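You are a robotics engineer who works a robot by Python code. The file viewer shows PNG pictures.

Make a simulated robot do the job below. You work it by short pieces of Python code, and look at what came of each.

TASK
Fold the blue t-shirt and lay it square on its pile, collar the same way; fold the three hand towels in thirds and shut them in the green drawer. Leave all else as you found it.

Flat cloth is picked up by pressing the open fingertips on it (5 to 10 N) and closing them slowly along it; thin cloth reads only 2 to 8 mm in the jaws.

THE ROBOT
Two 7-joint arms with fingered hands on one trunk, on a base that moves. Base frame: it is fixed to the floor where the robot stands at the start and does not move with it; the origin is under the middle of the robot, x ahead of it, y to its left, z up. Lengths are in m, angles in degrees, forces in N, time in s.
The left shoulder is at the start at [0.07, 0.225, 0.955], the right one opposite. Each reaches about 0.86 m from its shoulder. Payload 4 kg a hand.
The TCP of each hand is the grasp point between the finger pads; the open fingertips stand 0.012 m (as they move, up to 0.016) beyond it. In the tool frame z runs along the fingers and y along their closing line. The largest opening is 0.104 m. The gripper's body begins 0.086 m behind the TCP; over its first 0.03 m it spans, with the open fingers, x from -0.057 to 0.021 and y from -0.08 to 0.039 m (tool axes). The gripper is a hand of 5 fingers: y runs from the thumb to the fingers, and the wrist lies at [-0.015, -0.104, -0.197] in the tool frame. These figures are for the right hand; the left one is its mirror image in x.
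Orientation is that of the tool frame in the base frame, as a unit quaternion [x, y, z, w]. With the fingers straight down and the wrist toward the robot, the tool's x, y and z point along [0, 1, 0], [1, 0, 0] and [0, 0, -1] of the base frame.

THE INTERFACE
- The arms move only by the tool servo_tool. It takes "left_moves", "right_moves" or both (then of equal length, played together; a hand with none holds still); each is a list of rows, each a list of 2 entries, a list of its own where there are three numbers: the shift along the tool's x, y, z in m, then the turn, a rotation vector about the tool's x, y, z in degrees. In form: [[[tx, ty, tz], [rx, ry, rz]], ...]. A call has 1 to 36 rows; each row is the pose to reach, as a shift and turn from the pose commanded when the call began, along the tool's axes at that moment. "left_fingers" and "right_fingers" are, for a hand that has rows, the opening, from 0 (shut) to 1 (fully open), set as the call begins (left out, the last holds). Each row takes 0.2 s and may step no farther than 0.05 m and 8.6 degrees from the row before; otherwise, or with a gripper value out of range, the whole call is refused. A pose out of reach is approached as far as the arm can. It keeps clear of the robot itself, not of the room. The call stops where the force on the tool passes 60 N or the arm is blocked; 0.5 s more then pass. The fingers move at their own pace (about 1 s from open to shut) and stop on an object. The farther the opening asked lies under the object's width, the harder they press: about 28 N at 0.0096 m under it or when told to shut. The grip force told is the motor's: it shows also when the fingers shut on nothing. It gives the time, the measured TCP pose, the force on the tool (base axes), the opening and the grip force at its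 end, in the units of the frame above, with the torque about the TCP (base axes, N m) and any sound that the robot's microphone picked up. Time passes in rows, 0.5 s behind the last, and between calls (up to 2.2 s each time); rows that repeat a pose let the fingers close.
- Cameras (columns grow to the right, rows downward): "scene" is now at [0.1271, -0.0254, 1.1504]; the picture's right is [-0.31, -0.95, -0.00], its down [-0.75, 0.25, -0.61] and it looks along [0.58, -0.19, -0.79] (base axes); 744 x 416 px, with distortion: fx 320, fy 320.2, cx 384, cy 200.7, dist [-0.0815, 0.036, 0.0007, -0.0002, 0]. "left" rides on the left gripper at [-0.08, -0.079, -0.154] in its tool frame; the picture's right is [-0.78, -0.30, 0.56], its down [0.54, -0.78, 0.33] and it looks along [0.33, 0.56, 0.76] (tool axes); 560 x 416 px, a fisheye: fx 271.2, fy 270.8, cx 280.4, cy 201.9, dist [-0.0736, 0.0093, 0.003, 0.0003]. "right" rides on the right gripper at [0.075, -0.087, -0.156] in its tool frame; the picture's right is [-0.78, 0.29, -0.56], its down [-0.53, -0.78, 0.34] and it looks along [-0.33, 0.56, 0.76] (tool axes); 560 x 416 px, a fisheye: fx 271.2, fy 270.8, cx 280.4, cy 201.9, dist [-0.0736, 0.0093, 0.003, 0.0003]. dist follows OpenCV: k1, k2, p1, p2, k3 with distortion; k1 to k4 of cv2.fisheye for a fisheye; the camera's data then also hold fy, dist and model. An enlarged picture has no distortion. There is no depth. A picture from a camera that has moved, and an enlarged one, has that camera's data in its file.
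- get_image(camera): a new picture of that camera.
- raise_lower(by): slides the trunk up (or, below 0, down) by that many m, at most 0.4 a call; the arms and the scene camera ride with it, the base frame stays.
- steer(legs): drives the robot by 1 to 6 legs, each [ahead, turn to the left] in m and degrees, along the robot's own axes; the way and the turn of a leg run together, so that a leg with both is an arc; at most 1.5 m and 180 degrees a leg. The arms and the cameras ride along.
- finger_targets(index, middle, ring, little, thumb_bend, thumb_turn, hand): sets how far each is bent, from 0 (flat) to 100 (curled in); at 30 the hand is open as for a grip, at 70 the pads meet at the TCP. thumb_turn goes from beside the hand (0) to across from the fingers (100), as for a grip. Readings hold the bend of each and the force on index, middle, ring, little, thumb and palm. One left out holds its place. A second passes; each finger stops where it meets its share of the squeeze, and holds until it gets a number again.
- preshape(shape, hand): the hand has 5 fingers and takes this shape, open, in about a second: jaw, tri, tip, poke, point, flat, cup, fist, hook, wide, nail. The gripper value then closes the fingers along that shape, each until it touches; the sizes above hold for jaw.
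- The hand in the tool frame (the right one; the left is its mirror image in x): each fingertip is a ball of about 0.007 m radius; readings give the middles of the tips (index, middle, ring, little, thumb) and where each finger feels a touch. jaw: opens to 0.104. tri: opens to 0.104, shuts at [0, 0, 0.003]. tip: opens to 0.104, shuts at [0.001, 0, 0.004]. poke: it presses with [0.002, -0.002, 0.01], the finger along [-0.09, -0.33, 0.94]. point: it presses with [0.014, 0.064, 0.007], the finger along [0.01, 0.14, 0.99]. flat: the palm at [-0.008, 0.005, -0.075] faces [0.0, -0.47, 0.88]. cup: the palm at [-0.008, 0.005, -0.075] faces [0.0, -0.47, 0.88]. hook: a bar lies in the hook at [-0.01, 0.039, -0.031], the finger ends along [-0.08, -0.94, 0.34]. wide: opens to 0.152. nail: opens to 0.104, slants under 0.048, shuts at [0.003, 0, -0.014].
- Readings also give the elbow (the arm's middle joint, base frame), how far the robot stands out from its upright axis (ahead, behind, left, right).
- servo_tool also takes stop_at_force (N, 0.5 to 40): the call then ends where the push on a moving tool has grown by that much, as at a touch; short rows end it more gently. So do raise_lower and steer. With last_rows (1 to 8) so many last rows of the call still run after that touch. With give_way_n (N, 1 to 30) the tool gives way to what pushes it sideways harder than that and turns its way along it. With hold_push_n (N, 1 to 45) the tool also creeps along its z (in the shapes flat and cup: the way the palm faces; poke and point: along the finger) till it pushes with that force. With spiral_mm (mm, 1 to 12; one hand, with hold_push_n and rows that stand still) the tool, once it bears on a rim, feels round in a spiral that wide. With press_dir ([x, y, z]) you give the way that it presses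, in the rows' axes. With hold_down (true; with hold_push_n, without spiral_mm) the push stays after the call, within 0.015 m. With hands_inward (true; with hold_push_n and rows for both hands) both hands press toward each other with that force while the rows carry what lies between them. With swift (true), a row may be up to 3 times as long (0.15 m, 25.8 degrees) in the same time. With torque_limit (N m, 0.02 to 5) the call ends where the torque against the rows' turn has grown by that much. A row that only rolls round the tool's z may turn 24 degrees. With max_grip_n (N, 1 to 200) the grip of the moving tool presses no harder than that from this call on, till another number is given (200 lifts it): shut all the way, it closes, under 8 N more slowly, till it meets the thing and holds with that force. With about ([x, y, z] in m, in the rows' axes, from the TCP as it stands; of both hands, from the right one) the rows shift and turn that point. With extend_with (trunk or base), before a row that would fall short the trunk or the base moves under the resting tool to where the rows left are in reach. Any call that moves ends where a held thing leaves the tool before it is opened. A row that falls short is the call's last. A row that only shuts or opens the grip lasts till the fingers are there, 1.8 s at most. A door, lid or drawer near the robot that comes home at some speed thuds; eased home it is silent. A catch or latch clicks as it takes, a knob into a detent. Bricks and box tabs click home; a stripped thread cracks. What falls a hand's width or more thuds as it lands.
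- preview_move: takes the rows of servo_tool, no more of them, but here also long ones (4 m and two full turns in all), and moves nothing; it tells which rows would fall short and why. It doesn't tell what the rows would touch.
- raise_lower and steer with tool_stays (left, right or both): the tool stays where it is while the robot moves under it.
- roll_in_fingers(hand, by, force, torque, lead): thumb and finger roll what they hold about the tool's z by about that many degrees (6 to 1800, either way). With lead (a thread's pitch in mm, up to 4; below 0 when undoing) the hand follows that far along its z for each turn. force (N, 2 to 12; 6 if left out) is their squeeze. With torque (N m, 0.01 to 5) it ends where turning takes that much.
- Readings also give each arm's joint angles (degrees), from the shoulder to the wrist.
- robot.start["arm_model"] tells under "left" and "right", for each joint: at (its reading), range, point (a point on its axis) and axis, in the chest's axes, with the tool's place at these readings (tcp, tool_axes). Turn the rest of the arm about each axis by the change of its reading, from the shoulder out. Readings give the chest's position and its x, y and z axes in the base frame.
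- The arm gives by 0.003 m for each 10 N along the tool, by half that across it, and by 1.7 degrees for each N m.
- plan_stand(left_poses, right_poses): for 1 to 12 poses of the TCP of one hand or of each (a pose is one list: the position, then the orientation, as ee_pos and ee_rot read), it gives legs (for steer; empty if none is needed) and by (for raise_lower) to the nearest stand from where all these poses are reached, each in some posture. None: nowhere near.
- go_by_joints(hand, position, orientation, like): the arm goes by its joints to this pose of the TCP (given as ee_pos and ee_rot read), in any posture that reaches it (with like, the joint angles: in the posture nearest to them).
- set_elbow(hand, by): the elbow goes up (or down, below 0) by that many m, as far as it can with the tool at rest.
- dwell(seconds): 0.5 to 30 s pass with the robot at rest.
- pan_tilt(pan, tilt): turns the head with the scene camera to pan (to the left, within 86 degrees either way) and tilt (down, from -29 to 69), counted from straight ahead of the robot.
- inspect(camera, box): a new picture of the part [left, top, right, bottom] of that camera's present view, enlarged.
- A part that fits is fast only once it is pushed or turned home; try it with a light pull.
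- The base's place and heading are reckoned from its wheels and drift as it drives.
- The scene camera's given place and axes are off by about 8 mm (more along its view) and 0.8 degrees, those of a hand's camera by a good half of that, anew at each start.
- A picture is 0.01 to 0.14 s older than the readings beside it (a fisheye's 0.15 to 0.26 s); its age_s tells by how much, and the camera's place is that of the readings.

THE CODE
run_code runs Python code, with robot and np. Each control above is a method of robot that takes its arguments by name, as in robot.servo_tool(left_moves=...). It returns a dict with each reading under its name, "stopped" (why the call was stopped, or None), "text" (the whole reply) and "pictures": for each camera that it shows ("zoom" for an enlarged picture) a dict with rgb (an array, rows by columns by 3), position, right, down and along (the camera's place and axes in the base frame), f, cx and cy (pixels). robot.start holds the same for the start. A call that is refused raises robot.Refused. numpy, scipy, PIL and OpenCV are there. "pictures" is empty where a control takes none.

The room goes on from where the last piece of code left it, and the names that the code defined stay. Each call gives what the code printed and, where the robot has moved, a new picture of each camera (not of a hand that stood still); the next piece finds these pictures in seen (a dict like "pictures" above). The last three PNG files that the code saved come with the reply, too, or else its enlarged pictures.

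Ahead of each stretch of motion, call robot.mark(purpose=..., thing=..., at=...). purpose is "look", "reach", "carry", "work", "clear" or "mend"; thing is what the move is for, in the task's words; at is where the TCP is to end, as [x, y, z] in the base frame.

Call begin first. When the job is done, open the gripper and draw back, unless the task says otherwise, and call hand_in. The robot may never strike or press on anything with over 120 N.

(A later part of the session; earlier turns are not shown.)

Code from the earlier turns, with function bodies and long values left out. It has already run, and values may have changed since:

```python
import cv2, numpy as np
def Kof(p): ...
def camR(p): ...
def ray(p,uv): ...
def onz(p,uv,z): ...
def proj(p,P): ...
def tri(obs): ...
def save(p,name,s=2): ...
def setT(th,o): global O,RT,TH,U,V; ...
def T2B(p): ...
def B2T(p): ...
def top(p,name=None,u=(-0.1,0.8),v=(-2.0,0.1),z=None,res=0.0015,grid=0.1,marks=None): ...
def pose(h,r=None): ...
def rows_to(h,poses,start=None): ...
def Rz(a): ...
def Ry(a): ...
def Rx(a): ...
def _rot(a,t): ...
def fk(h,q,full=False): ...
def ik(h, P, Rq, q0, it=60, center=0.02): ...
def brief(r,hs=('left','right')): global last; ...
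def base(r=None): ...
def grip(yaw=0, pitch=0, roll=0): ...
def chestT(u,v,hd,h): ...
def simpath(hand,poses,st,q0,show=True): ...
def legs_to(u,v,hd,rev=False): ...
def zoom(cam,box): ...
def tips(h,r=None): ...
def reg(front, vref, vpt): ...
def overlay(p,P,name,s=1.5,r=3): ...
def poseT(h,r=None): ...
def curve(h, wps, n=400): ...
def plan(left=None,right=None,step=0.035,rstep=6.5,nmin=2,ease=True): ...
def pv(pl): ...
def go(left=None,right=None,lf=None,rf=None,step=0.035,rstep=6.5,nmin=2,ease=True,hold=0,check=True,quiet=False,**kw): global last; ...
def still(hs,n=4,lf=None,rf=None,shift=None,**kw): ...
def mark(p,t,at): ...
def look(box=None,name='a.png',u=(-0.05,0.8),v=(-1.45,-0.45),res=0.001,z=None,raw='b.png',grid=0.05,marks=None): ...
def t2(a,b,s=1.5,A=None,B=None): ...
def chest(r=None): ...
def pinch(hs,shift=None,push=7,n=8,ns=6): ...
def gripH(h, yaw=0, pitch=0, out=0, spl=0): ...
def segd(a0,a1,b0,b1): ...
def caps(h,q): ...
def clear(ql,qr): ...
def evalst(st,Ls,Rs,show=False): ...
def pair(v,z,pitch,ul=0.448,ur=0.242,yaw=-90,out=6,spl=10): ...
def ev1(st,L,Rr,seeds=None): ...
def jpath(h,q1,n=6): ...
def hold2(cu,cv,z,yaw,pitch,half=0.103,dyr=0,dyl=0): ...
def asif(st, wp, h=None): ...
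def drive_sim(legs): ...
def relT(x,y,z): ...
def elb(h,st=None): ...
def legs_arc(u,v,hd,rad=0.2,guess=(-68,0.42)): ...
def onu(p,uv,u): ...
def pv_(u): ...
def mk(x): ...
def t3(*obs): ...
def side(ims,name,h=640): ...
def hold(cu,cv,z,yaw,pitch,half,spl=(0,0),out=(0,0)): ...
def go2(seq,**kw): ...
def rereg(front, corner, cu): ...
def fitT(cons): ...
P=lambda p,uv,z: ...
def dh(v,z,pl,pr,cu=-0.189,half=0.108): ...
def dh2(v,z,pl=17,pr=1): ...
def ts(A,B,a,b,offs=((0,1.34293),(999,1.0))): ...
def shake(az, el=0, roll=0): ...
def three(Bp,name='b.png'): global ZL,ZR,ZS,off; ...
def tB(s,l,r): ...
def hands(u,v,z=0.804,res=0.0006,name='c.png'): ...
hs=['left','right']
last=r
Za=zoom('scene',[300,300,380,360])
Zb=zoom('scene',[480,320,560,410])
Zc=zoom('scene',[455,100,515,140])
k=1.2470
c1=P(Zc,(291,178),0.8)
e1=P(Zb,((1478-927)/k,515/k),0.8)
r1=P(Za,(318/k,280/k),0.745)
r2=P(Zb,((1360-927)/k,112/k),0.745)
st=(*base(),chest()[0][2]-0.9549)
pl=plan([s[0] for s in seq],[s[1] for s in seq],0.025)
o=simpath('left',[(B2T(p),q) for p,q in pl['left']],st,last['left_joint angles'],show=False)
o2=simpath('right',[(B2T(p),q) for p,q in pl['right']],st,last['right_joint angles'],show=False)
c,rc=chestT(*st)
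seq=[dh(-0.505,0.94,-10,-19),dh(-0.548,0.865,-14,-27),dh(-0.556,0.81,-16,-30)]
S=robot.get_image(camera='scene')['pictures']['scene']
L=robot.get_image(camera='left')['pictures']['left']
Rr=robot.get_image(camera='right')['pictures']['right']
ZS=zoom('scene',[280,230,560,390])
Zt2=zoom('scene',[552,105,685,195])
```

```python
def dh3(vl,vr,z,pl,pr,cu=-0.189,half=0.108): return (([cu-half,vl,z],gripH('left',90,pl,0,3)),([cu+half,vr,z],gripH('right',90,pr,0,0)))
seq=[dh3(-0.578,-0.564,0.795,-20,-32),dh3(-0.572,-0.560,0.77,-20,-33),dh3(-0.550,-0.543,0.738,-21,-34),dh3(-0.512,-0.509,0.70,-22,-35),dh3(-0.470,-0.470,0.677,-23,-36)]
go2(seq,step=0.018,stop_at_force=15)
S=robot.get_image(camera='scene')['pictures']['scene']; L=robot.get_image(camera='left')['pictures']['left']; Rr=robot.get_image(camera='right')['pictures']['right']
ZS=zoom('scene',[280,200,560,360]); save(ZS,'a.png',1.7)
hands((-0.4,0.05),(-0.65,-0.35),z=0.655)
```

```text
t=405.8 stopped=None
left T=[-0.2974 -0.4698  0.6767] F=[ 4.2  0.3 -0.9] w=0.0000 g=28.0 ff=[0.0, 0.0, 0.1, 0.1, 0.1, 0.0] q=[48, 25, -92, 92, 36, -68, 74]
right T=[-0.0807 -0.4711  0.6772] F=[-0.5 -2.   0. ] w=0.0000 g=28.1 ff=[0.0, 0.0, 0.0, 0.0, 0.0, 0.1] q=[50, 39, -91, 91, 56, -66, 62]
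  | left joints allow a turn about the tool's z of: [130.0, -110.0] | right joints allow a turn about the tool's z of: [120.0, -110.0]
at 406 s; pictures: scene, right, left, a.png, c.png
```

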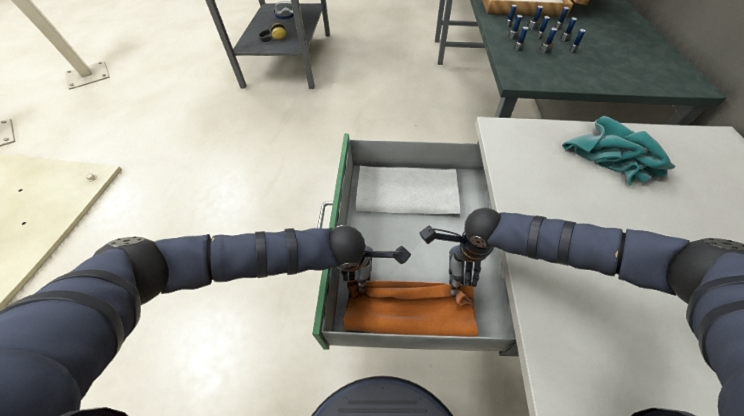

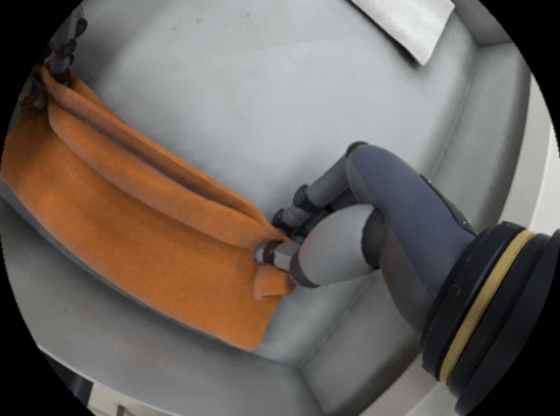

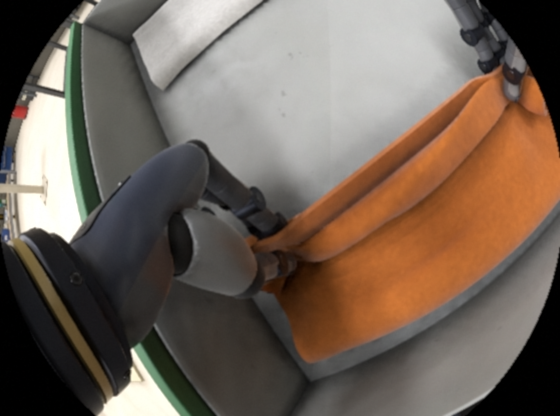

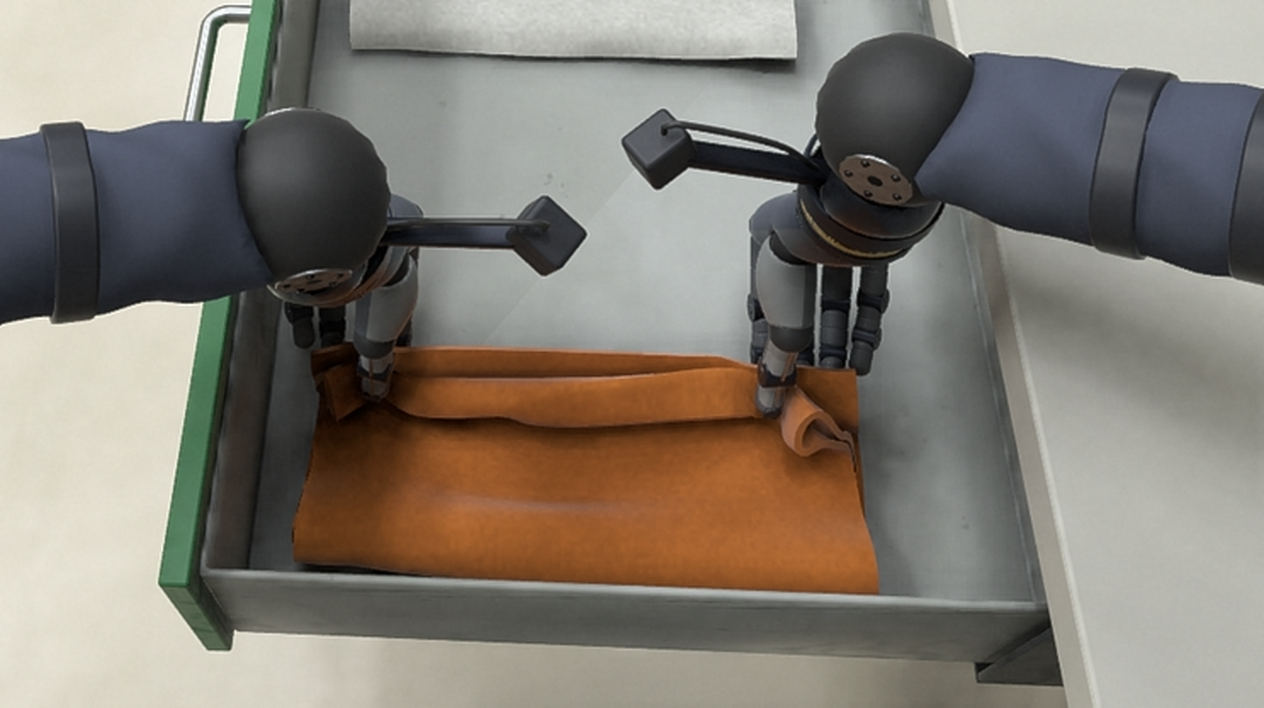

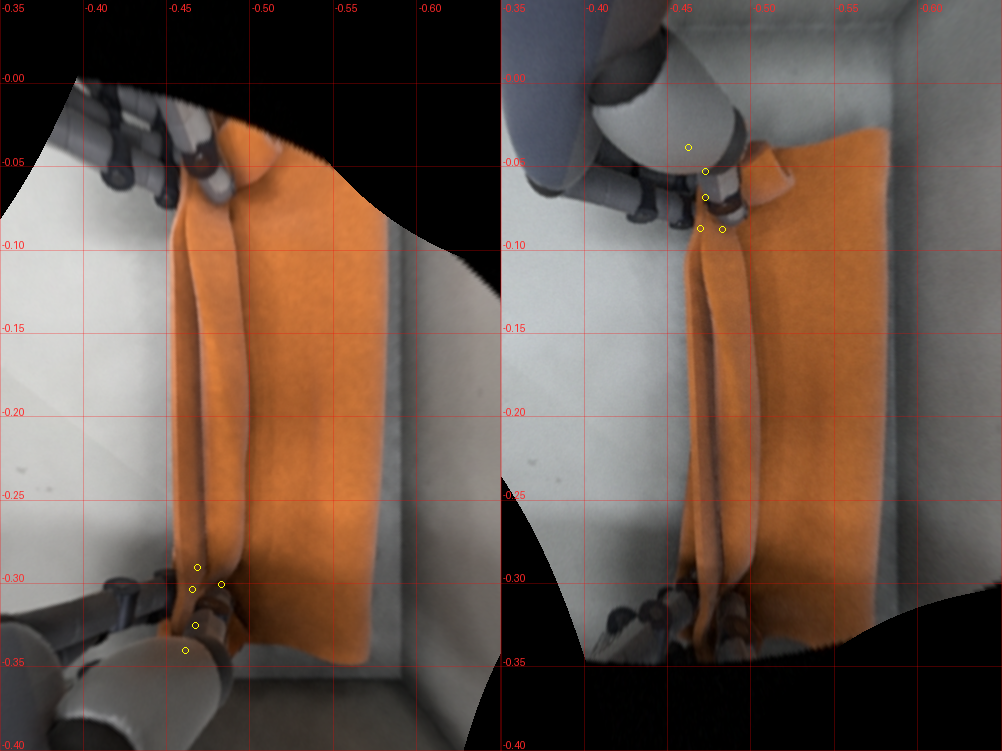

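```python
mark('clear','orange hand towel',[-0.297,-0.39,0.77])
seq=[dh3(-0.458,-0.459,0.679,-21,-34),dh3(-0.428,-0.430,0.680,-16,-29),dh3(-0.398,-0.400,0.70,-12,-25),dh3(-0.385,-0.385,0.77,-8,-21)]
go2(seq,lf=0.25,rf=0.25,step=0.012)
ZS=zoom('scene',[280,200,560,360]); save(ZS,'a.png',1.7)
hands((-0.4,0.05),(-0.65,-0.3),z=0.657)
```

```text
t=409.6 stopped=None
left T=[-0.2975 -0.3857  0.7696] F=[ 2.6 -0.3 -0.3] w=0.0243 g=0.1 ff=[0.1, 0.0, 0.0, 0.0, 0.1, 0.1] q=[56, 26, -89, 99, 29, -73, 76]
right T=[-0.0809 -0.3848  0.7694] F=[ 1.5 -0.3 -0.7] w=0.0263 g=0.1 ff=[0.0, 0.0, 0.0, 0.1, 0.0, 0.0] q=[58, 43, -87, 99, 49, -69, 66]
  | left joints allow a turn about the tool's z of: [170.0, -130.0] | right joints allow a turn about the tool's z of: [140.0, -140.0]
at 410 s; pictures: scene, right, left, a.png, c.png
```

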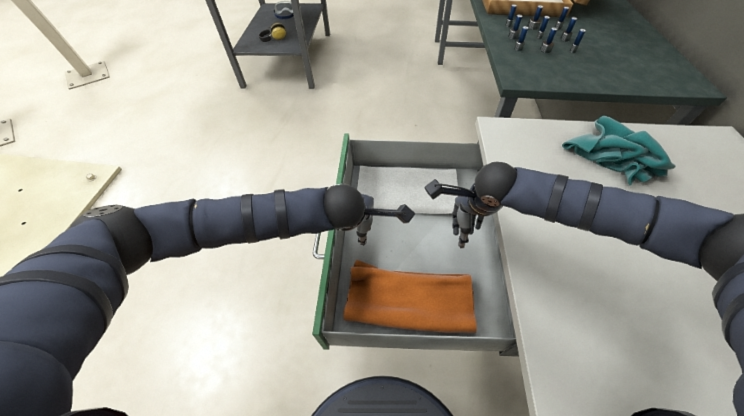

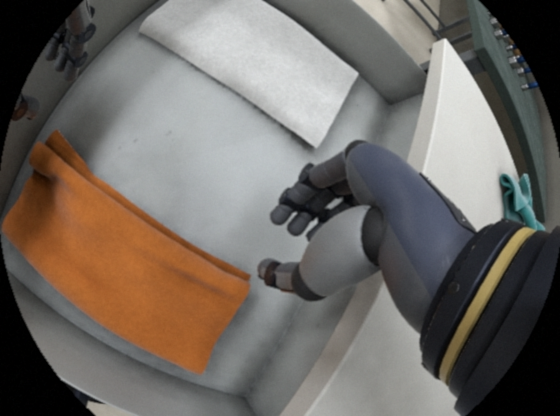

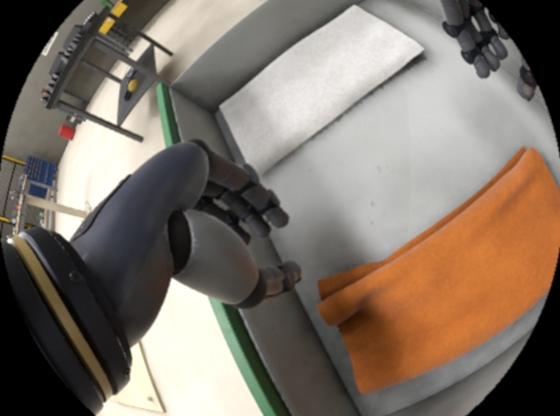

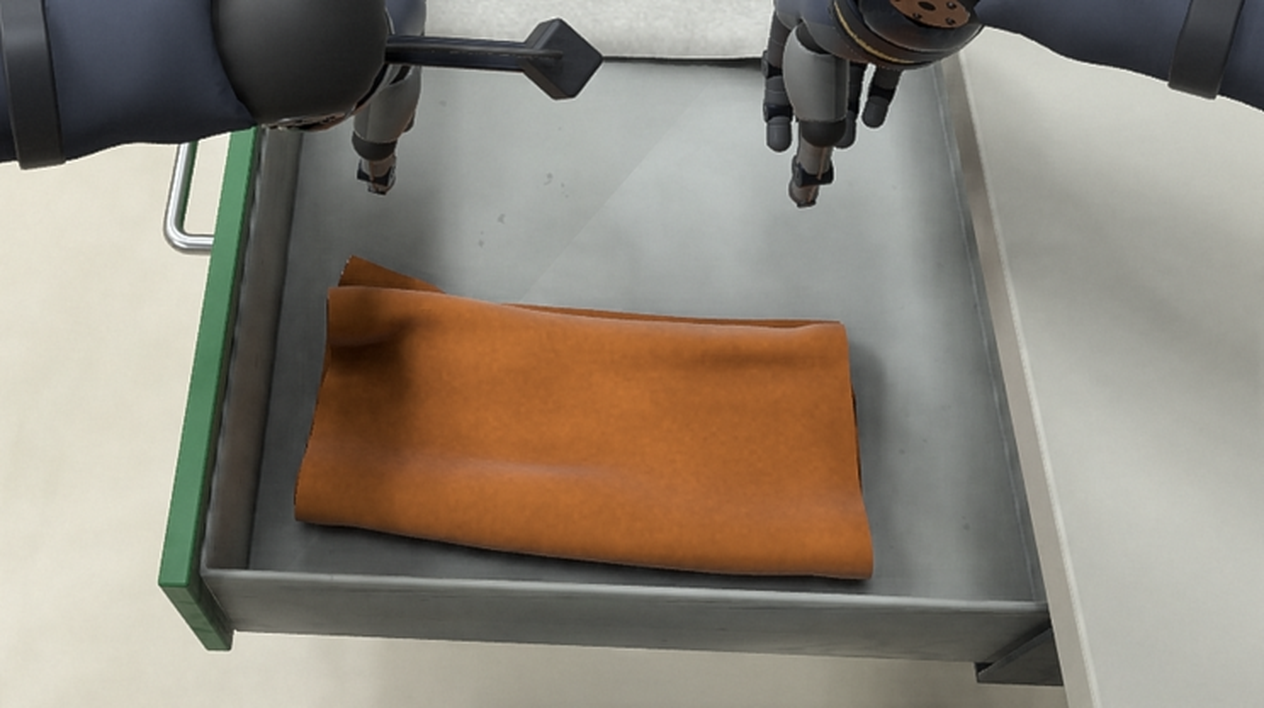

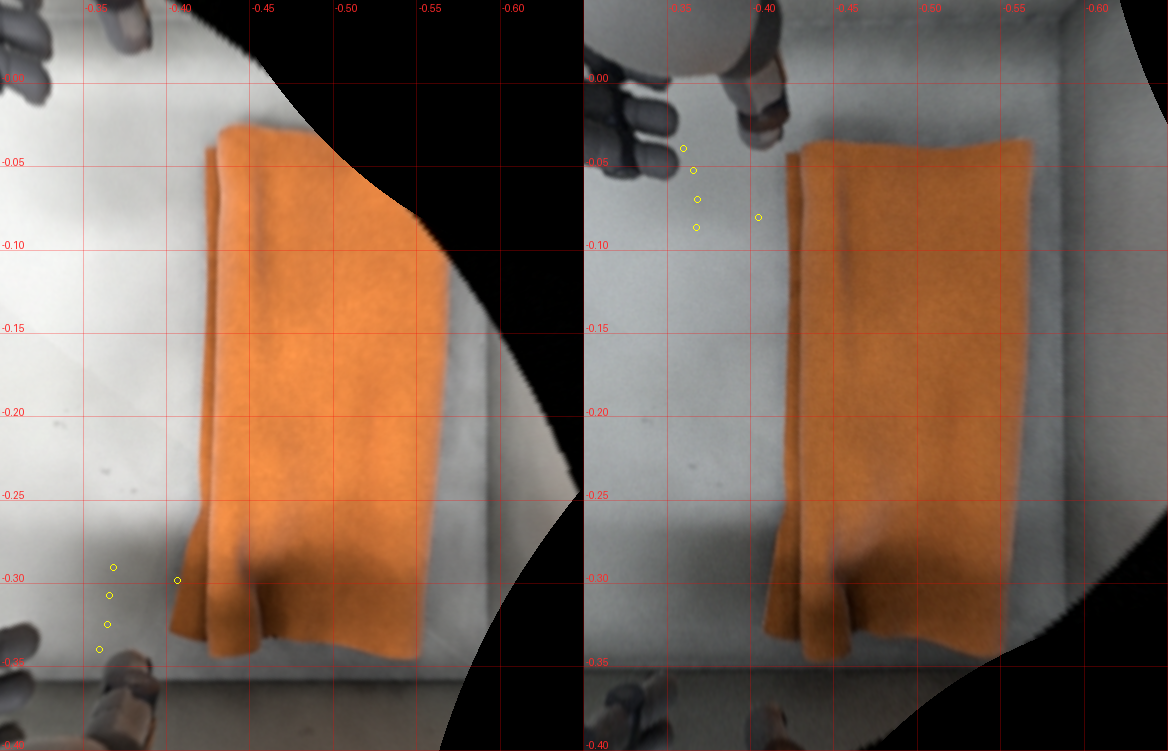

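```python
ZL=zoom('left',[300,230,460,400]); ZR=zoom('right',[120,220,280,385]); ZR2=zoom('right',[0,110,130,260]); ZL2=zoom('left',[440,130,560,260])
side([ZL,ZR],'a.png',800); side([ZR2,ZL2],'b.png',800); ZS=zoom('scene',[335,245,420,335]); save(ZS,'c.png',1.6)
```

```text
at 410 s; pictures: a.png, b.png, c.png
```

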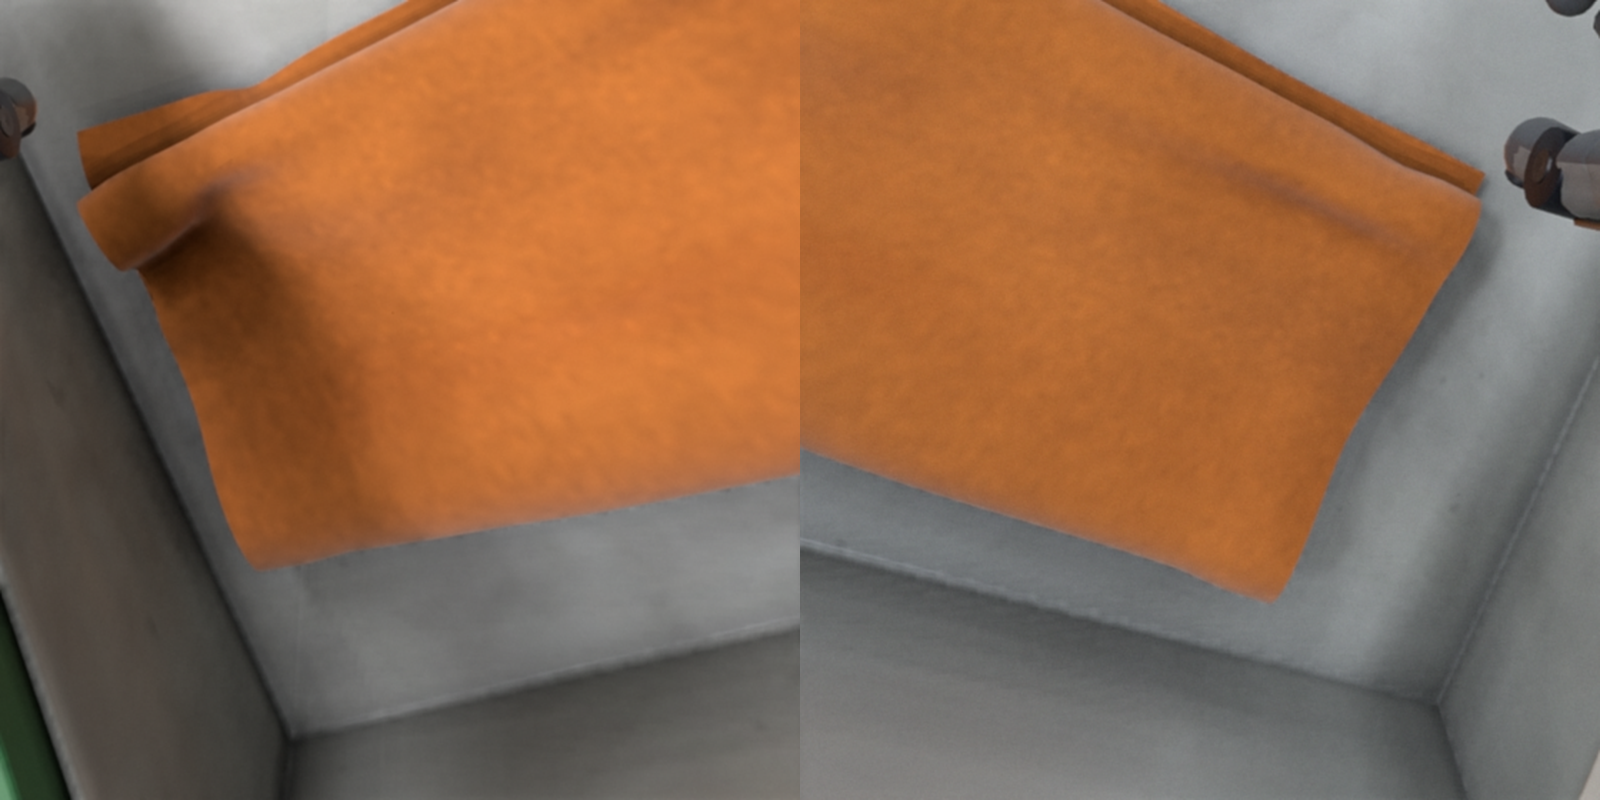

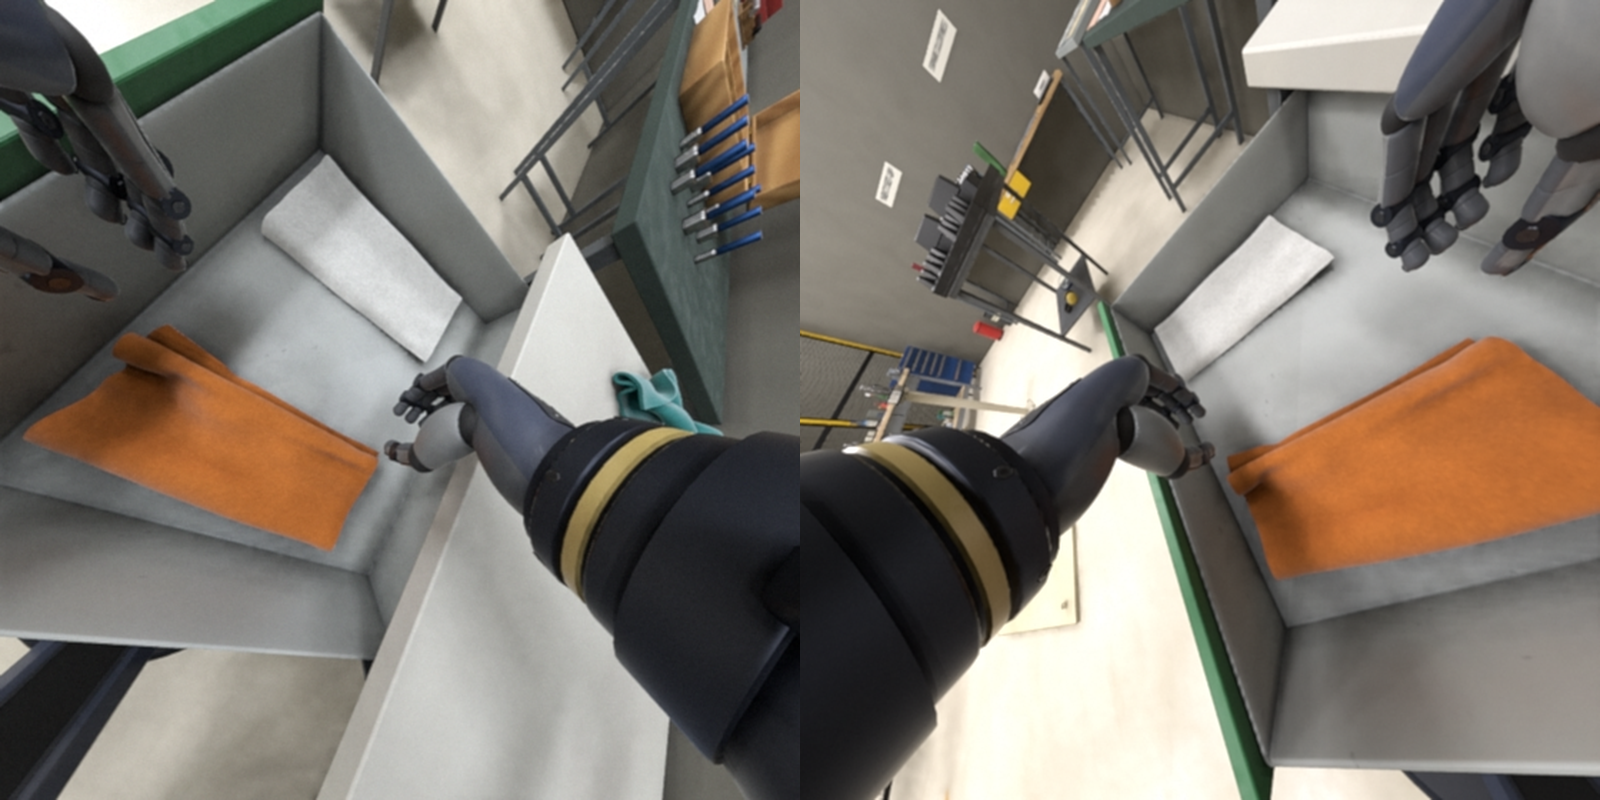

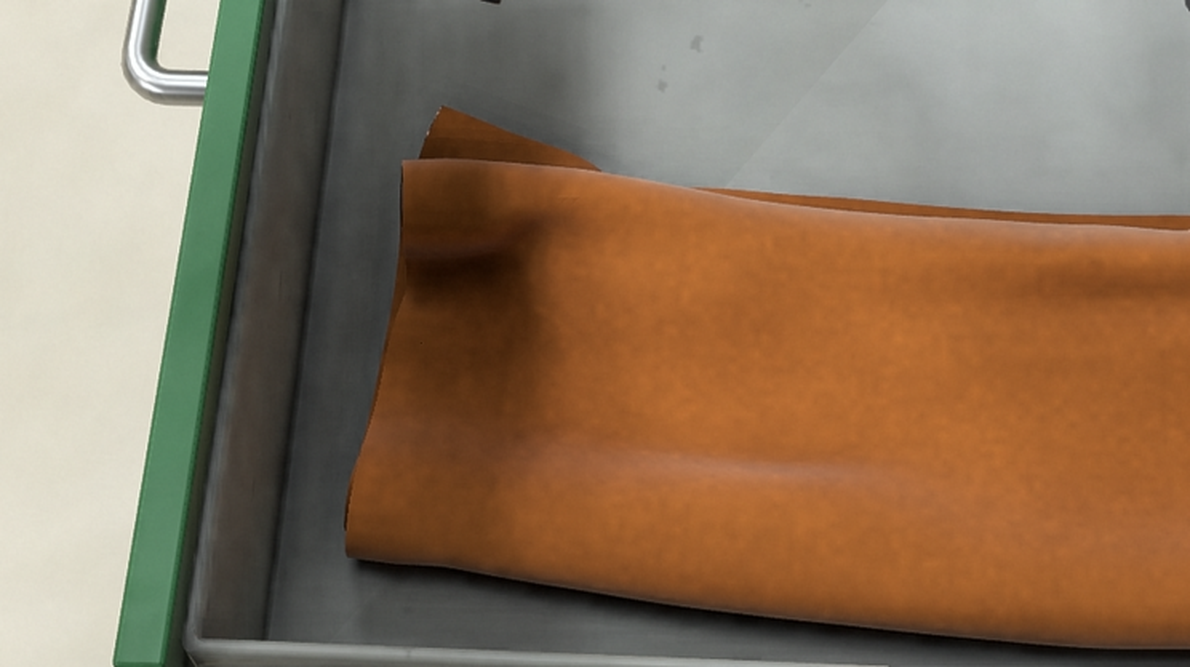

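```python
S=robot.get_image(camera='scene')['pictures']['scene']; L=robot.get_image(camera='left')['pictures']['left']; Rr=robot.get_image(camera='right')['pictures']['right']
Zs1=zoom('scene',[440,255,500,340]); Zr1=zoom('right',[170,250,290,385]); 
print(side([Zs1,Zr1],'a.png',640))
print('far-left roll corner',t3((ZS,(403,161),1.6),(ZL,(79,205),800/560)))
print('far-left roll near',t3((ZS,(408,262),1.6),(ZL,(125,270),800/560)))
print('flap left corner',t3((ZS,(442,106),1.6),(ZL,(78,133),800/560)))
print('near-left',t3((ZS,(347,553),1.6),(ZL,(255,568),800/560)))
Zl1=zoom('left',[490,130,556,200]); save(Zl1,'b.png',1.3)
```

```text
[(0, 1.5347721822541966), (1141, 1.1428571428571428)]
far-left roll corner (array([-0.3322, -0.4286,  0.6838]), [0.0015, 0.0015])
far-left roll near (array([-0.3304, -0.4566,  0.6711]), [0.0008, 0.0008])
flap left corner (array([-0.3221, -0.4045,  0.6758]), [0.0015, 0.0015])
near-left (array([-0.3396, -0.5487,  0.6654]), [0.0003, 0.0003])
at 410 s; pictures: a.png, b.png
```

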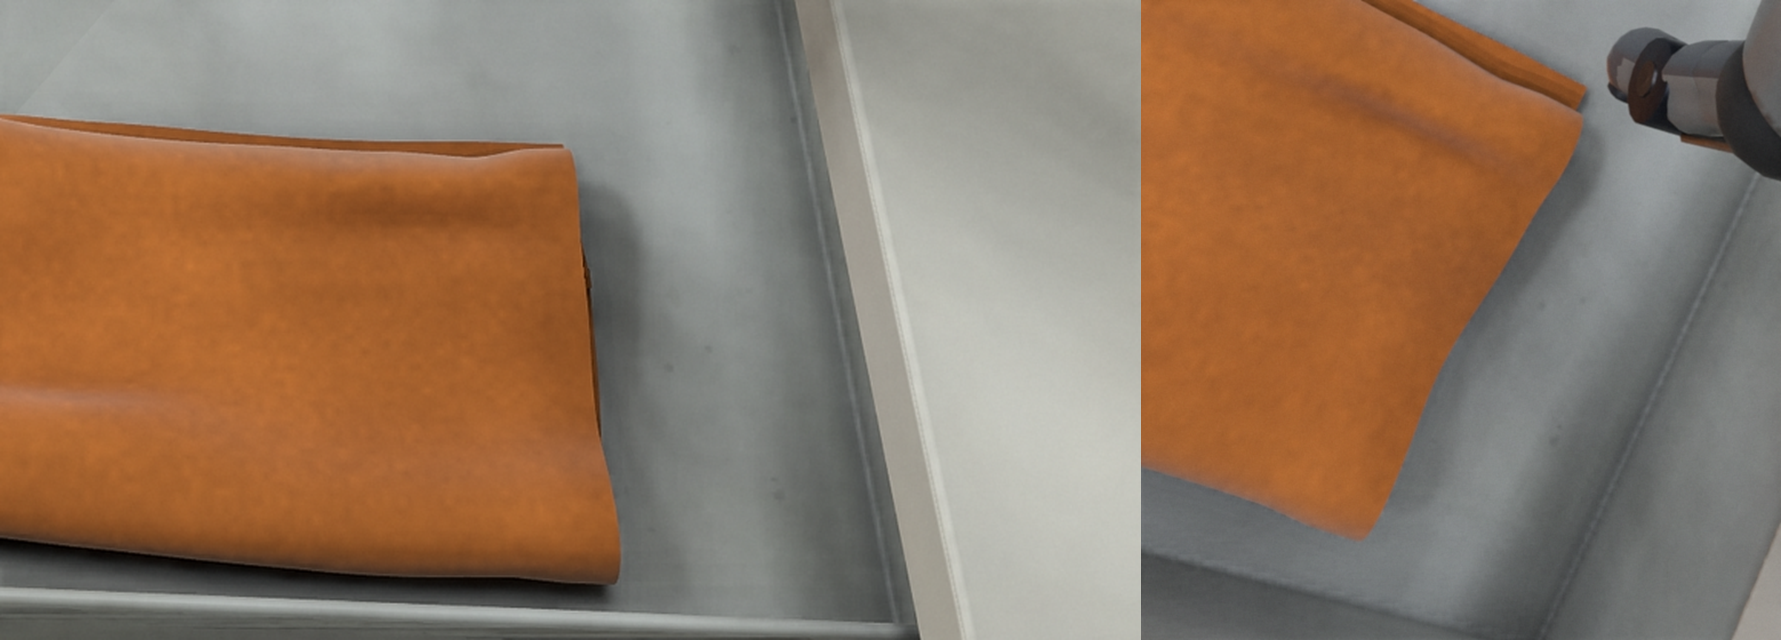

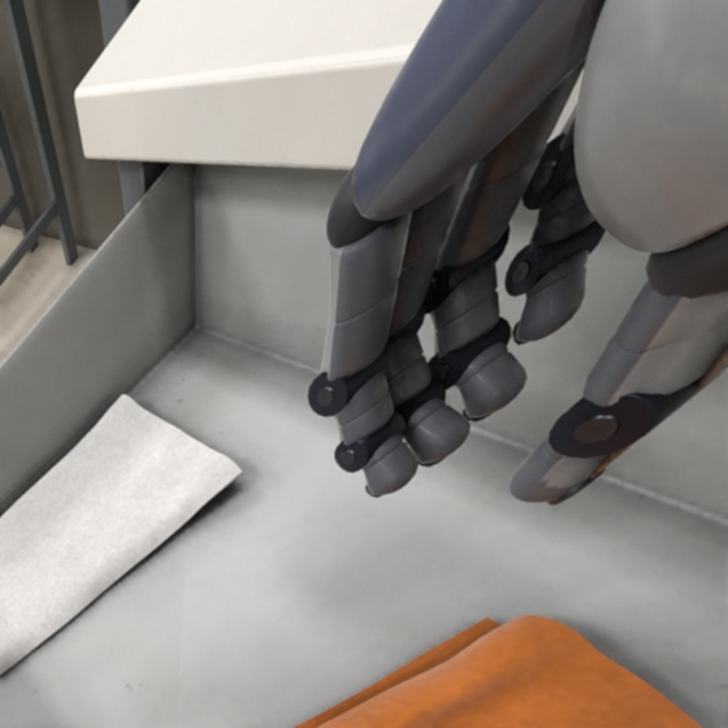

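```python
print('far-right',t3((Zs1,(569,151),1.53477),(Zr1,(1581-1141,118),1.142857),(Zl1,(545,617),1.3)))
print('flap right',t3((Zs1,(563,145),1.53477),(Zr1,(1586-1141,90),1.142857),(Zl1,(490,618),1.3)))
print('near-right',t3((Zs1,(617,580),1.53477),(Zr1,(1366-1141,538),1.142857)))
```

```text
far-right (array([-0.0437, -0.4341,  0.6772]), [0.0021, 0.0049, 0.0049])
flap right (array([-0.0404, -0.4238,  0.6576]), [0.0018, 0.0016, 0.0017])
near-right (array([-0.0401, -0.5644,  0.6646]), [0.0039, 0.0039])
at 410 s; pictures: none, as the robot has not moved
```

```python
mark('mend','orange hand towel',[-0.299,-0.492,0.67])
gl=gripH('left',90,5,0,4); gr=gripH('right',90,5,0,4)
go([([-0.299,-0.46,0.745],gripH('left',90,2,0,4)),([-0.299,-0.493,0.705],gl),([-0.299,-0.494,0.678],gl)],[([-0.08,-0.46,0.745],gripH('right',90,-6,0,3)),([-0.08,-0.487,0.705],gr),([-0.08,-0.488,0.678],gr)],step=0.025)
last=still(hs,n=5,hold_push_n=5)
hands((-0.4,0.05),(-0.65,-0.3),z=0.662)
```

```text
t=411.6 stopped=None
left T=[-0.2984 -0.4944  0.6783] F=[1.  1.4 1.2] w=0.0243 g=0.1 ff=[0.1, 0.1, 0.0, 0.0, 0.0, 0.0] q=[39, 29, -101, 105, -9, -74, 97]
right T=[-0.0802 -0.4877  0.6772] F=[-1.5 -0.7 -0.6] w=0.0263 g=0.1 ff=[0.0, 0.0, 0.0, 0.0, 0.0, 0.1] q=[35, 48, -97, 112, -14, -65, 99]
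  | left joints allow a turn about the tool's z of: [350.0, -90.0] | right joints allow a turn about the tool's z of: [110.0, -330.0]
t=413.0 stopped=None
left T=[-0.2984 -0.494   0.6739] F=[1.3 1.3 2. ] w=0.0243 g=0.0 ff=[0.1, 0.0, 0.0, 0.0, 0.0, 0.0] q=[39, 28, -101, 104, -9, -73, 98]
right T=[-0.0797 -0.4867  0.6665] F=[-1.6 -0.9 -0.3] w=0.0263 g=0.1 ff=[0.1, 0.0, 0.0, 0.1, 0.1, 0.0] q=[34, 47, -97, 109, -15, -64, 100]
  | left joints allow a turn about the tool's z of: [350.0, -90.0] | right joints allow a turn about the tool's z of: [110.0, -330.0]
at 413 s; pictures: scene, right, left, c.png
```

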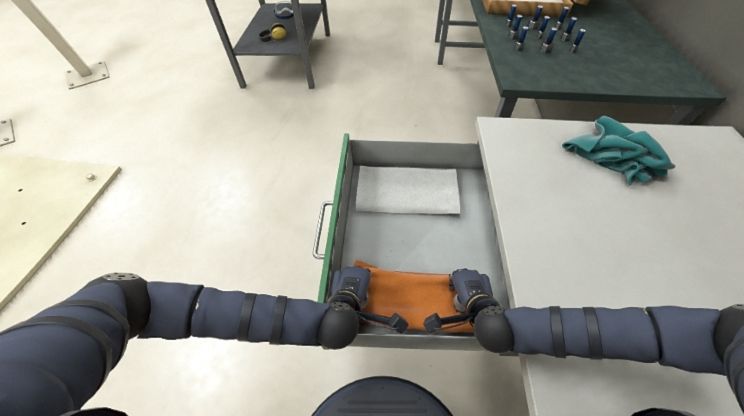

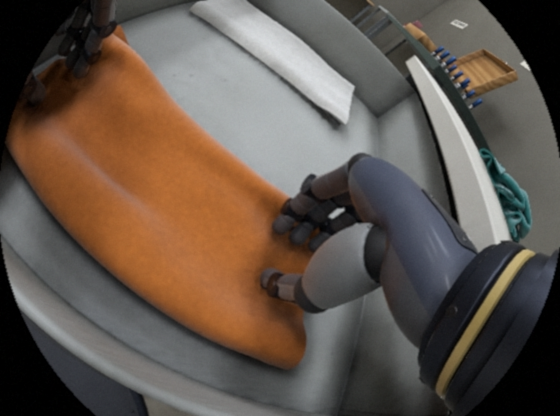

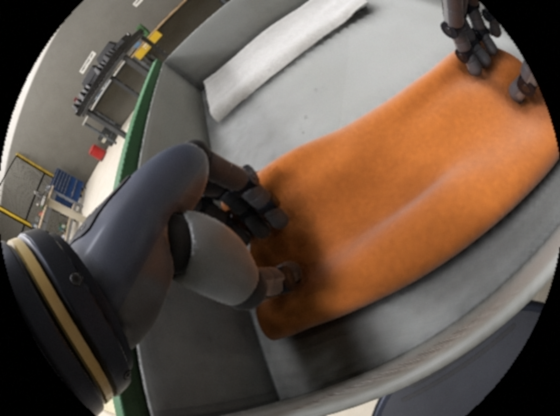

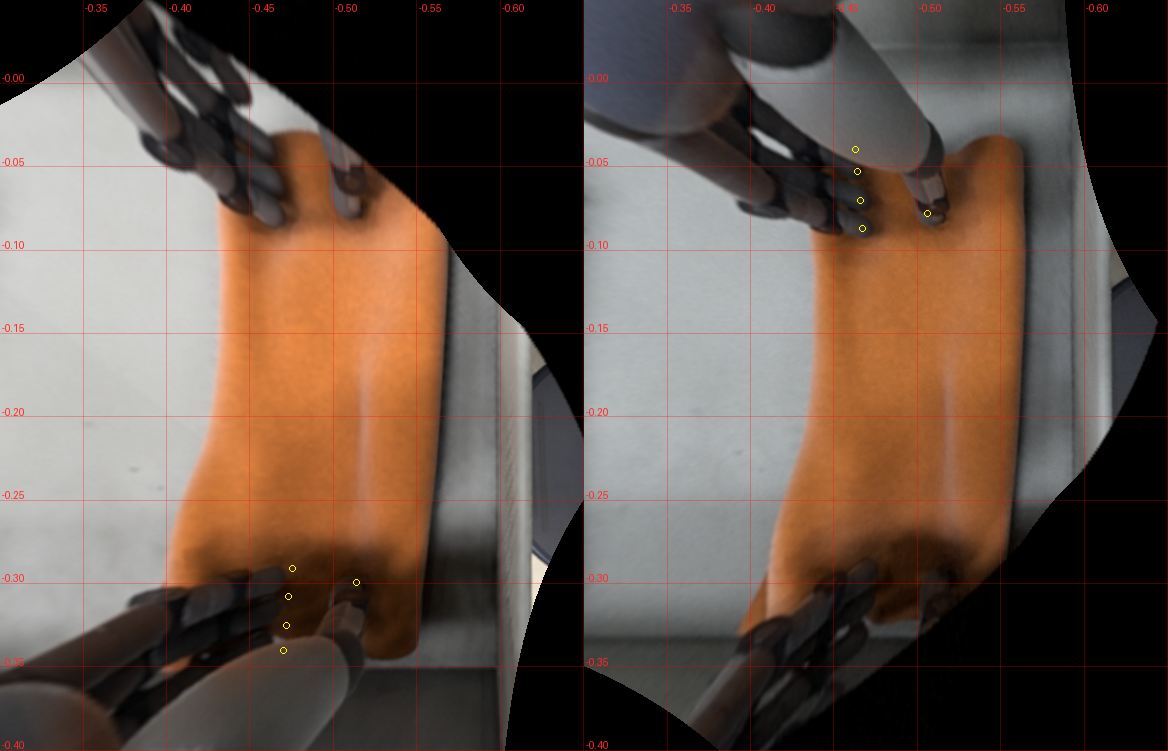

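```python
last=still(hs,n=4,hold_push_n=6)
last=still(hs,n=5,lf=0.95,rf=0.95,shift={'left':[0,0.004,0],'right':[0,0.018,0]},hold_push_n=5)
ZS=zoom('scene',[280,200,560,360]); save(ZS,'a.png',1.7)
hands((-0.4,0.05),(-0.65,-0.3),z=0.662)
```

```text
t=414.2 stopped=None
left T=[-0.2986 -0.4941  0.6704] F=[1.3 1.8 1.6] w=0.0243 g=0.1 ff=[0.0, 0.0, 0.1, 0.1, 0.0, 0.0] q=[39, 28, -101, 104, -9, -73, 98]
right T=[-0.08   -0.4861  0.6636] F=[-0.6 -2.6  5.2] w=0.0249 g=0.1 ff=[0.0, 0.0, 0.0, 0.0, 0.0, 0.0] q=[34, 47, -97, 109, -15, -63, 100]
  | left joints allow a turn about the tool's z of: [350.0, -90.0] | right joints allow a turn about the tool's z of: [110.0, -330.0]
t=415.8 stopped=None
left T=[-0.2987 -0.4895  0.6668] F=[1.1 0.7 1.2] w=0.0948 g=0.1 ff=[0.0, 0.0, 0.0, 0.0, 0.0, 0.0] q=[39, 28, -101, 102, -9, -72, 98]
right T=[-0.0809 -0.4685  0.6617] F=[-0.6 -2.5  2.2] w=0.0943 g=0.1 ff=[0.1, 0.0, 0.0, 0.1, 0.0, 0.0] q=[35, 46, -96, 106, -12, -61, 98]
  | left joints allow a turn about the tool's z of: [350.0, -100.0] | right joints allow a turn about the tool's z of: [120.0, -330.0]
at 416 s; pictures: scene, right, left, a.png, c.png
```

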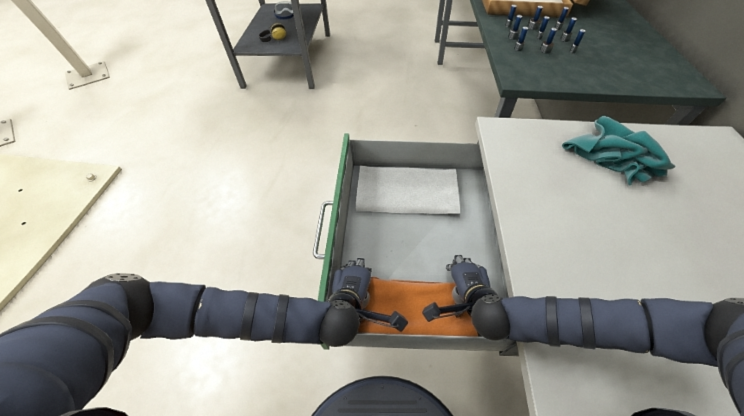

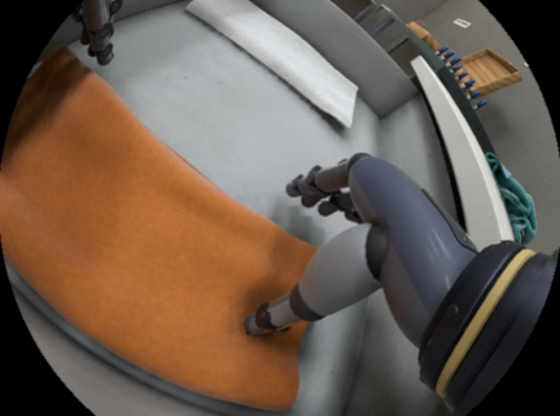

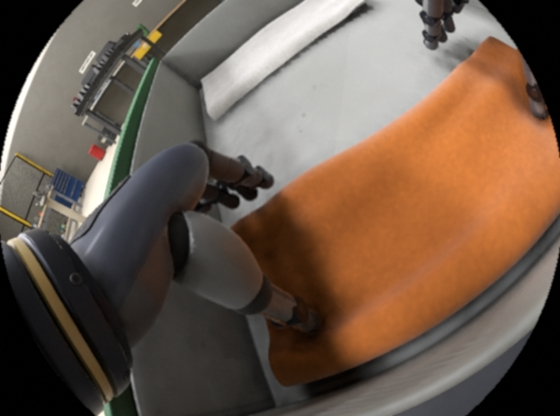

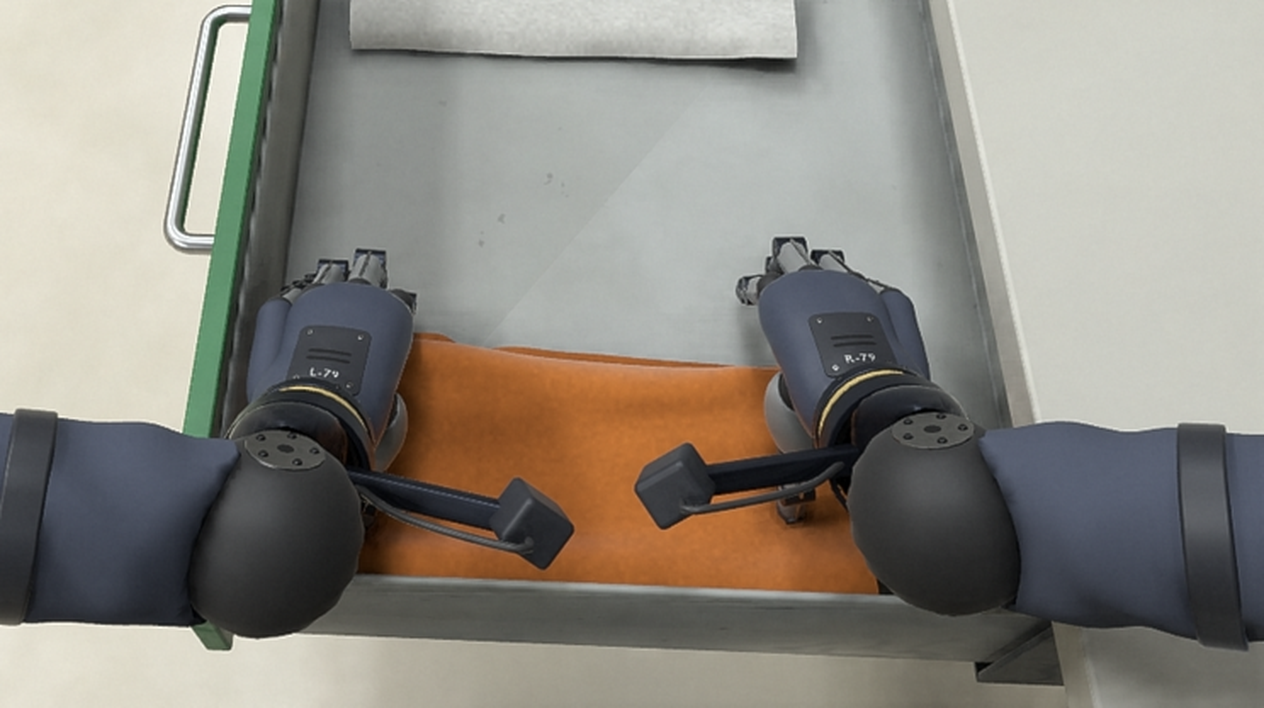

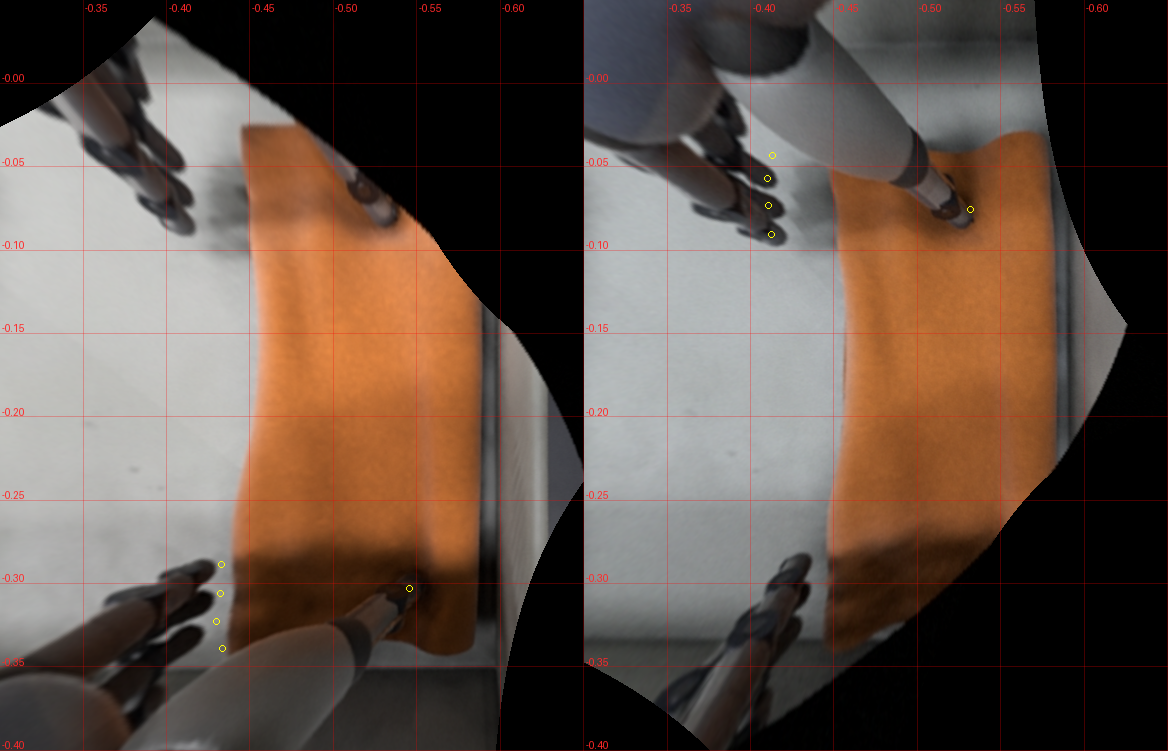

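```python
def zat(cam,pt,rad):
    F=robot.get_image(camera=cam)['pictures'][cam]; c=proj(F,T2B([pt]))[0]; h,w=F['rgb'].shape[:2]
    return zoom(cam,[max(0,c[0]-rad),max(0,c[1]-rad),min(w-1,c[0]+rad),min(h-1,c[1]+rad)])
def hp(im):
    g=im.astype(np.float32).sum(2); a=cv2.GaussianBlur(g,(0,0),1.6); b=cv2.GaussianBlur(g,(0,0),7); return (a-b)/(b+1)
def profile(A,B,u,v,zs,res=0.0005,sh=range(-16,17,1)):
    out=[]
    for z in zs:
        a=hp(top(A,None,u=u,v=v,z=z,res=res,grid=0)); b=hp(top(B,None,u=u,v=v,z=z,res=res,grid=0))
        a-=a.mean(0);b-=b.mean(0); best=[]
        for s in sh:
            bb=np.roll(b,s,1); f=lambda x:cv2.blur(x.sum(0)[None],(17,1))[0]
            best.append(f(a*bb)/np.sqrt(f(a*a)*f(bb*bb)+1e-12))
        out.append(best)
    return np.array(out)
A1=zat('left',[-0.19,-0.52,0.665],105);B1=zat('right',[-0.19,-0.52,0.665],105)
zs=np.arange(0.640,0.70,0.001); C=profile(A1,B1,(-0.24,-0.14),(-0.60,-0.44),zs)
tot=C.max(0).mean(1); s=int(tot.argmax()); print('shift',s-16,tot.max())
M=C[:,max(0,s-2):s+3].max(1)
for i in range(8,M.shape[1],10): print('v %.3f z %.3f c %.2f'%(-0.44-i*0.0005,zs[M[:,i].argmax()],M[:,i].max()))
save(cv2.applyColorMap((np.clip(M[::-1],0,1)*255).astype(np.uint8),cv2.COLORMAP_JET)[...,::-1].repeat(2,0),'a.png',3); side([A1,B1],'b.png',700);
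```

```text
shift 5 0.4910756
v -0.444 z 0.643 c 0.46
v -0.449 z 0.665 c 0.36
v -0.454 z 0.671 c 0.24
v -0.459 z 0.671 c 0.24
v -0.464 z 0.678 c 0.36
v -0.469 z 0.684 c 0.46
v -0.474 z 0.685 c 0.58
v -0.479 z 0.690 c 0.67
v -0.484 z 0.691 c 0.71
v -0.489 z 0.697 c 0.72
v -0.494 z 0.684 c 0.53
v -0.499 z 0.697 c 0.57
v -0.504 z 0.699 c 0.54
v -0.509 z 0.699 c 0.46
v -0.514 z 0.658 c 0.54
v -0.519 z 0.658 c 0.53
v -0.524 z 0.655 c 0.53
v -0.529 z 0.655 c 0.57
v -0.534 z 0.656 c 0.61
v -0.539 z 0.655 c 0.63
v -0.544 z 0.655 c 0.65
v -0.549 z 0.662 c 0.60
v -0.554 z 0.663 c 0.61
v -0.559 z 0.667 c 0.67
v -0.564 z 0.669 c 0.60
v -0.569 z 0.668 c 0.65
v -0.574 z 0.665 c 0.41
v -0.579 z 0.693 c 0.27
v -0.584 z 0.651 c 0.62
v -0.589 z 0.652 c 0.75
v -0.594 z 0.654 c 0.75
v -0.599 z 0.660 c 0.84
at 416 s; pictures: a.png, b.png
```

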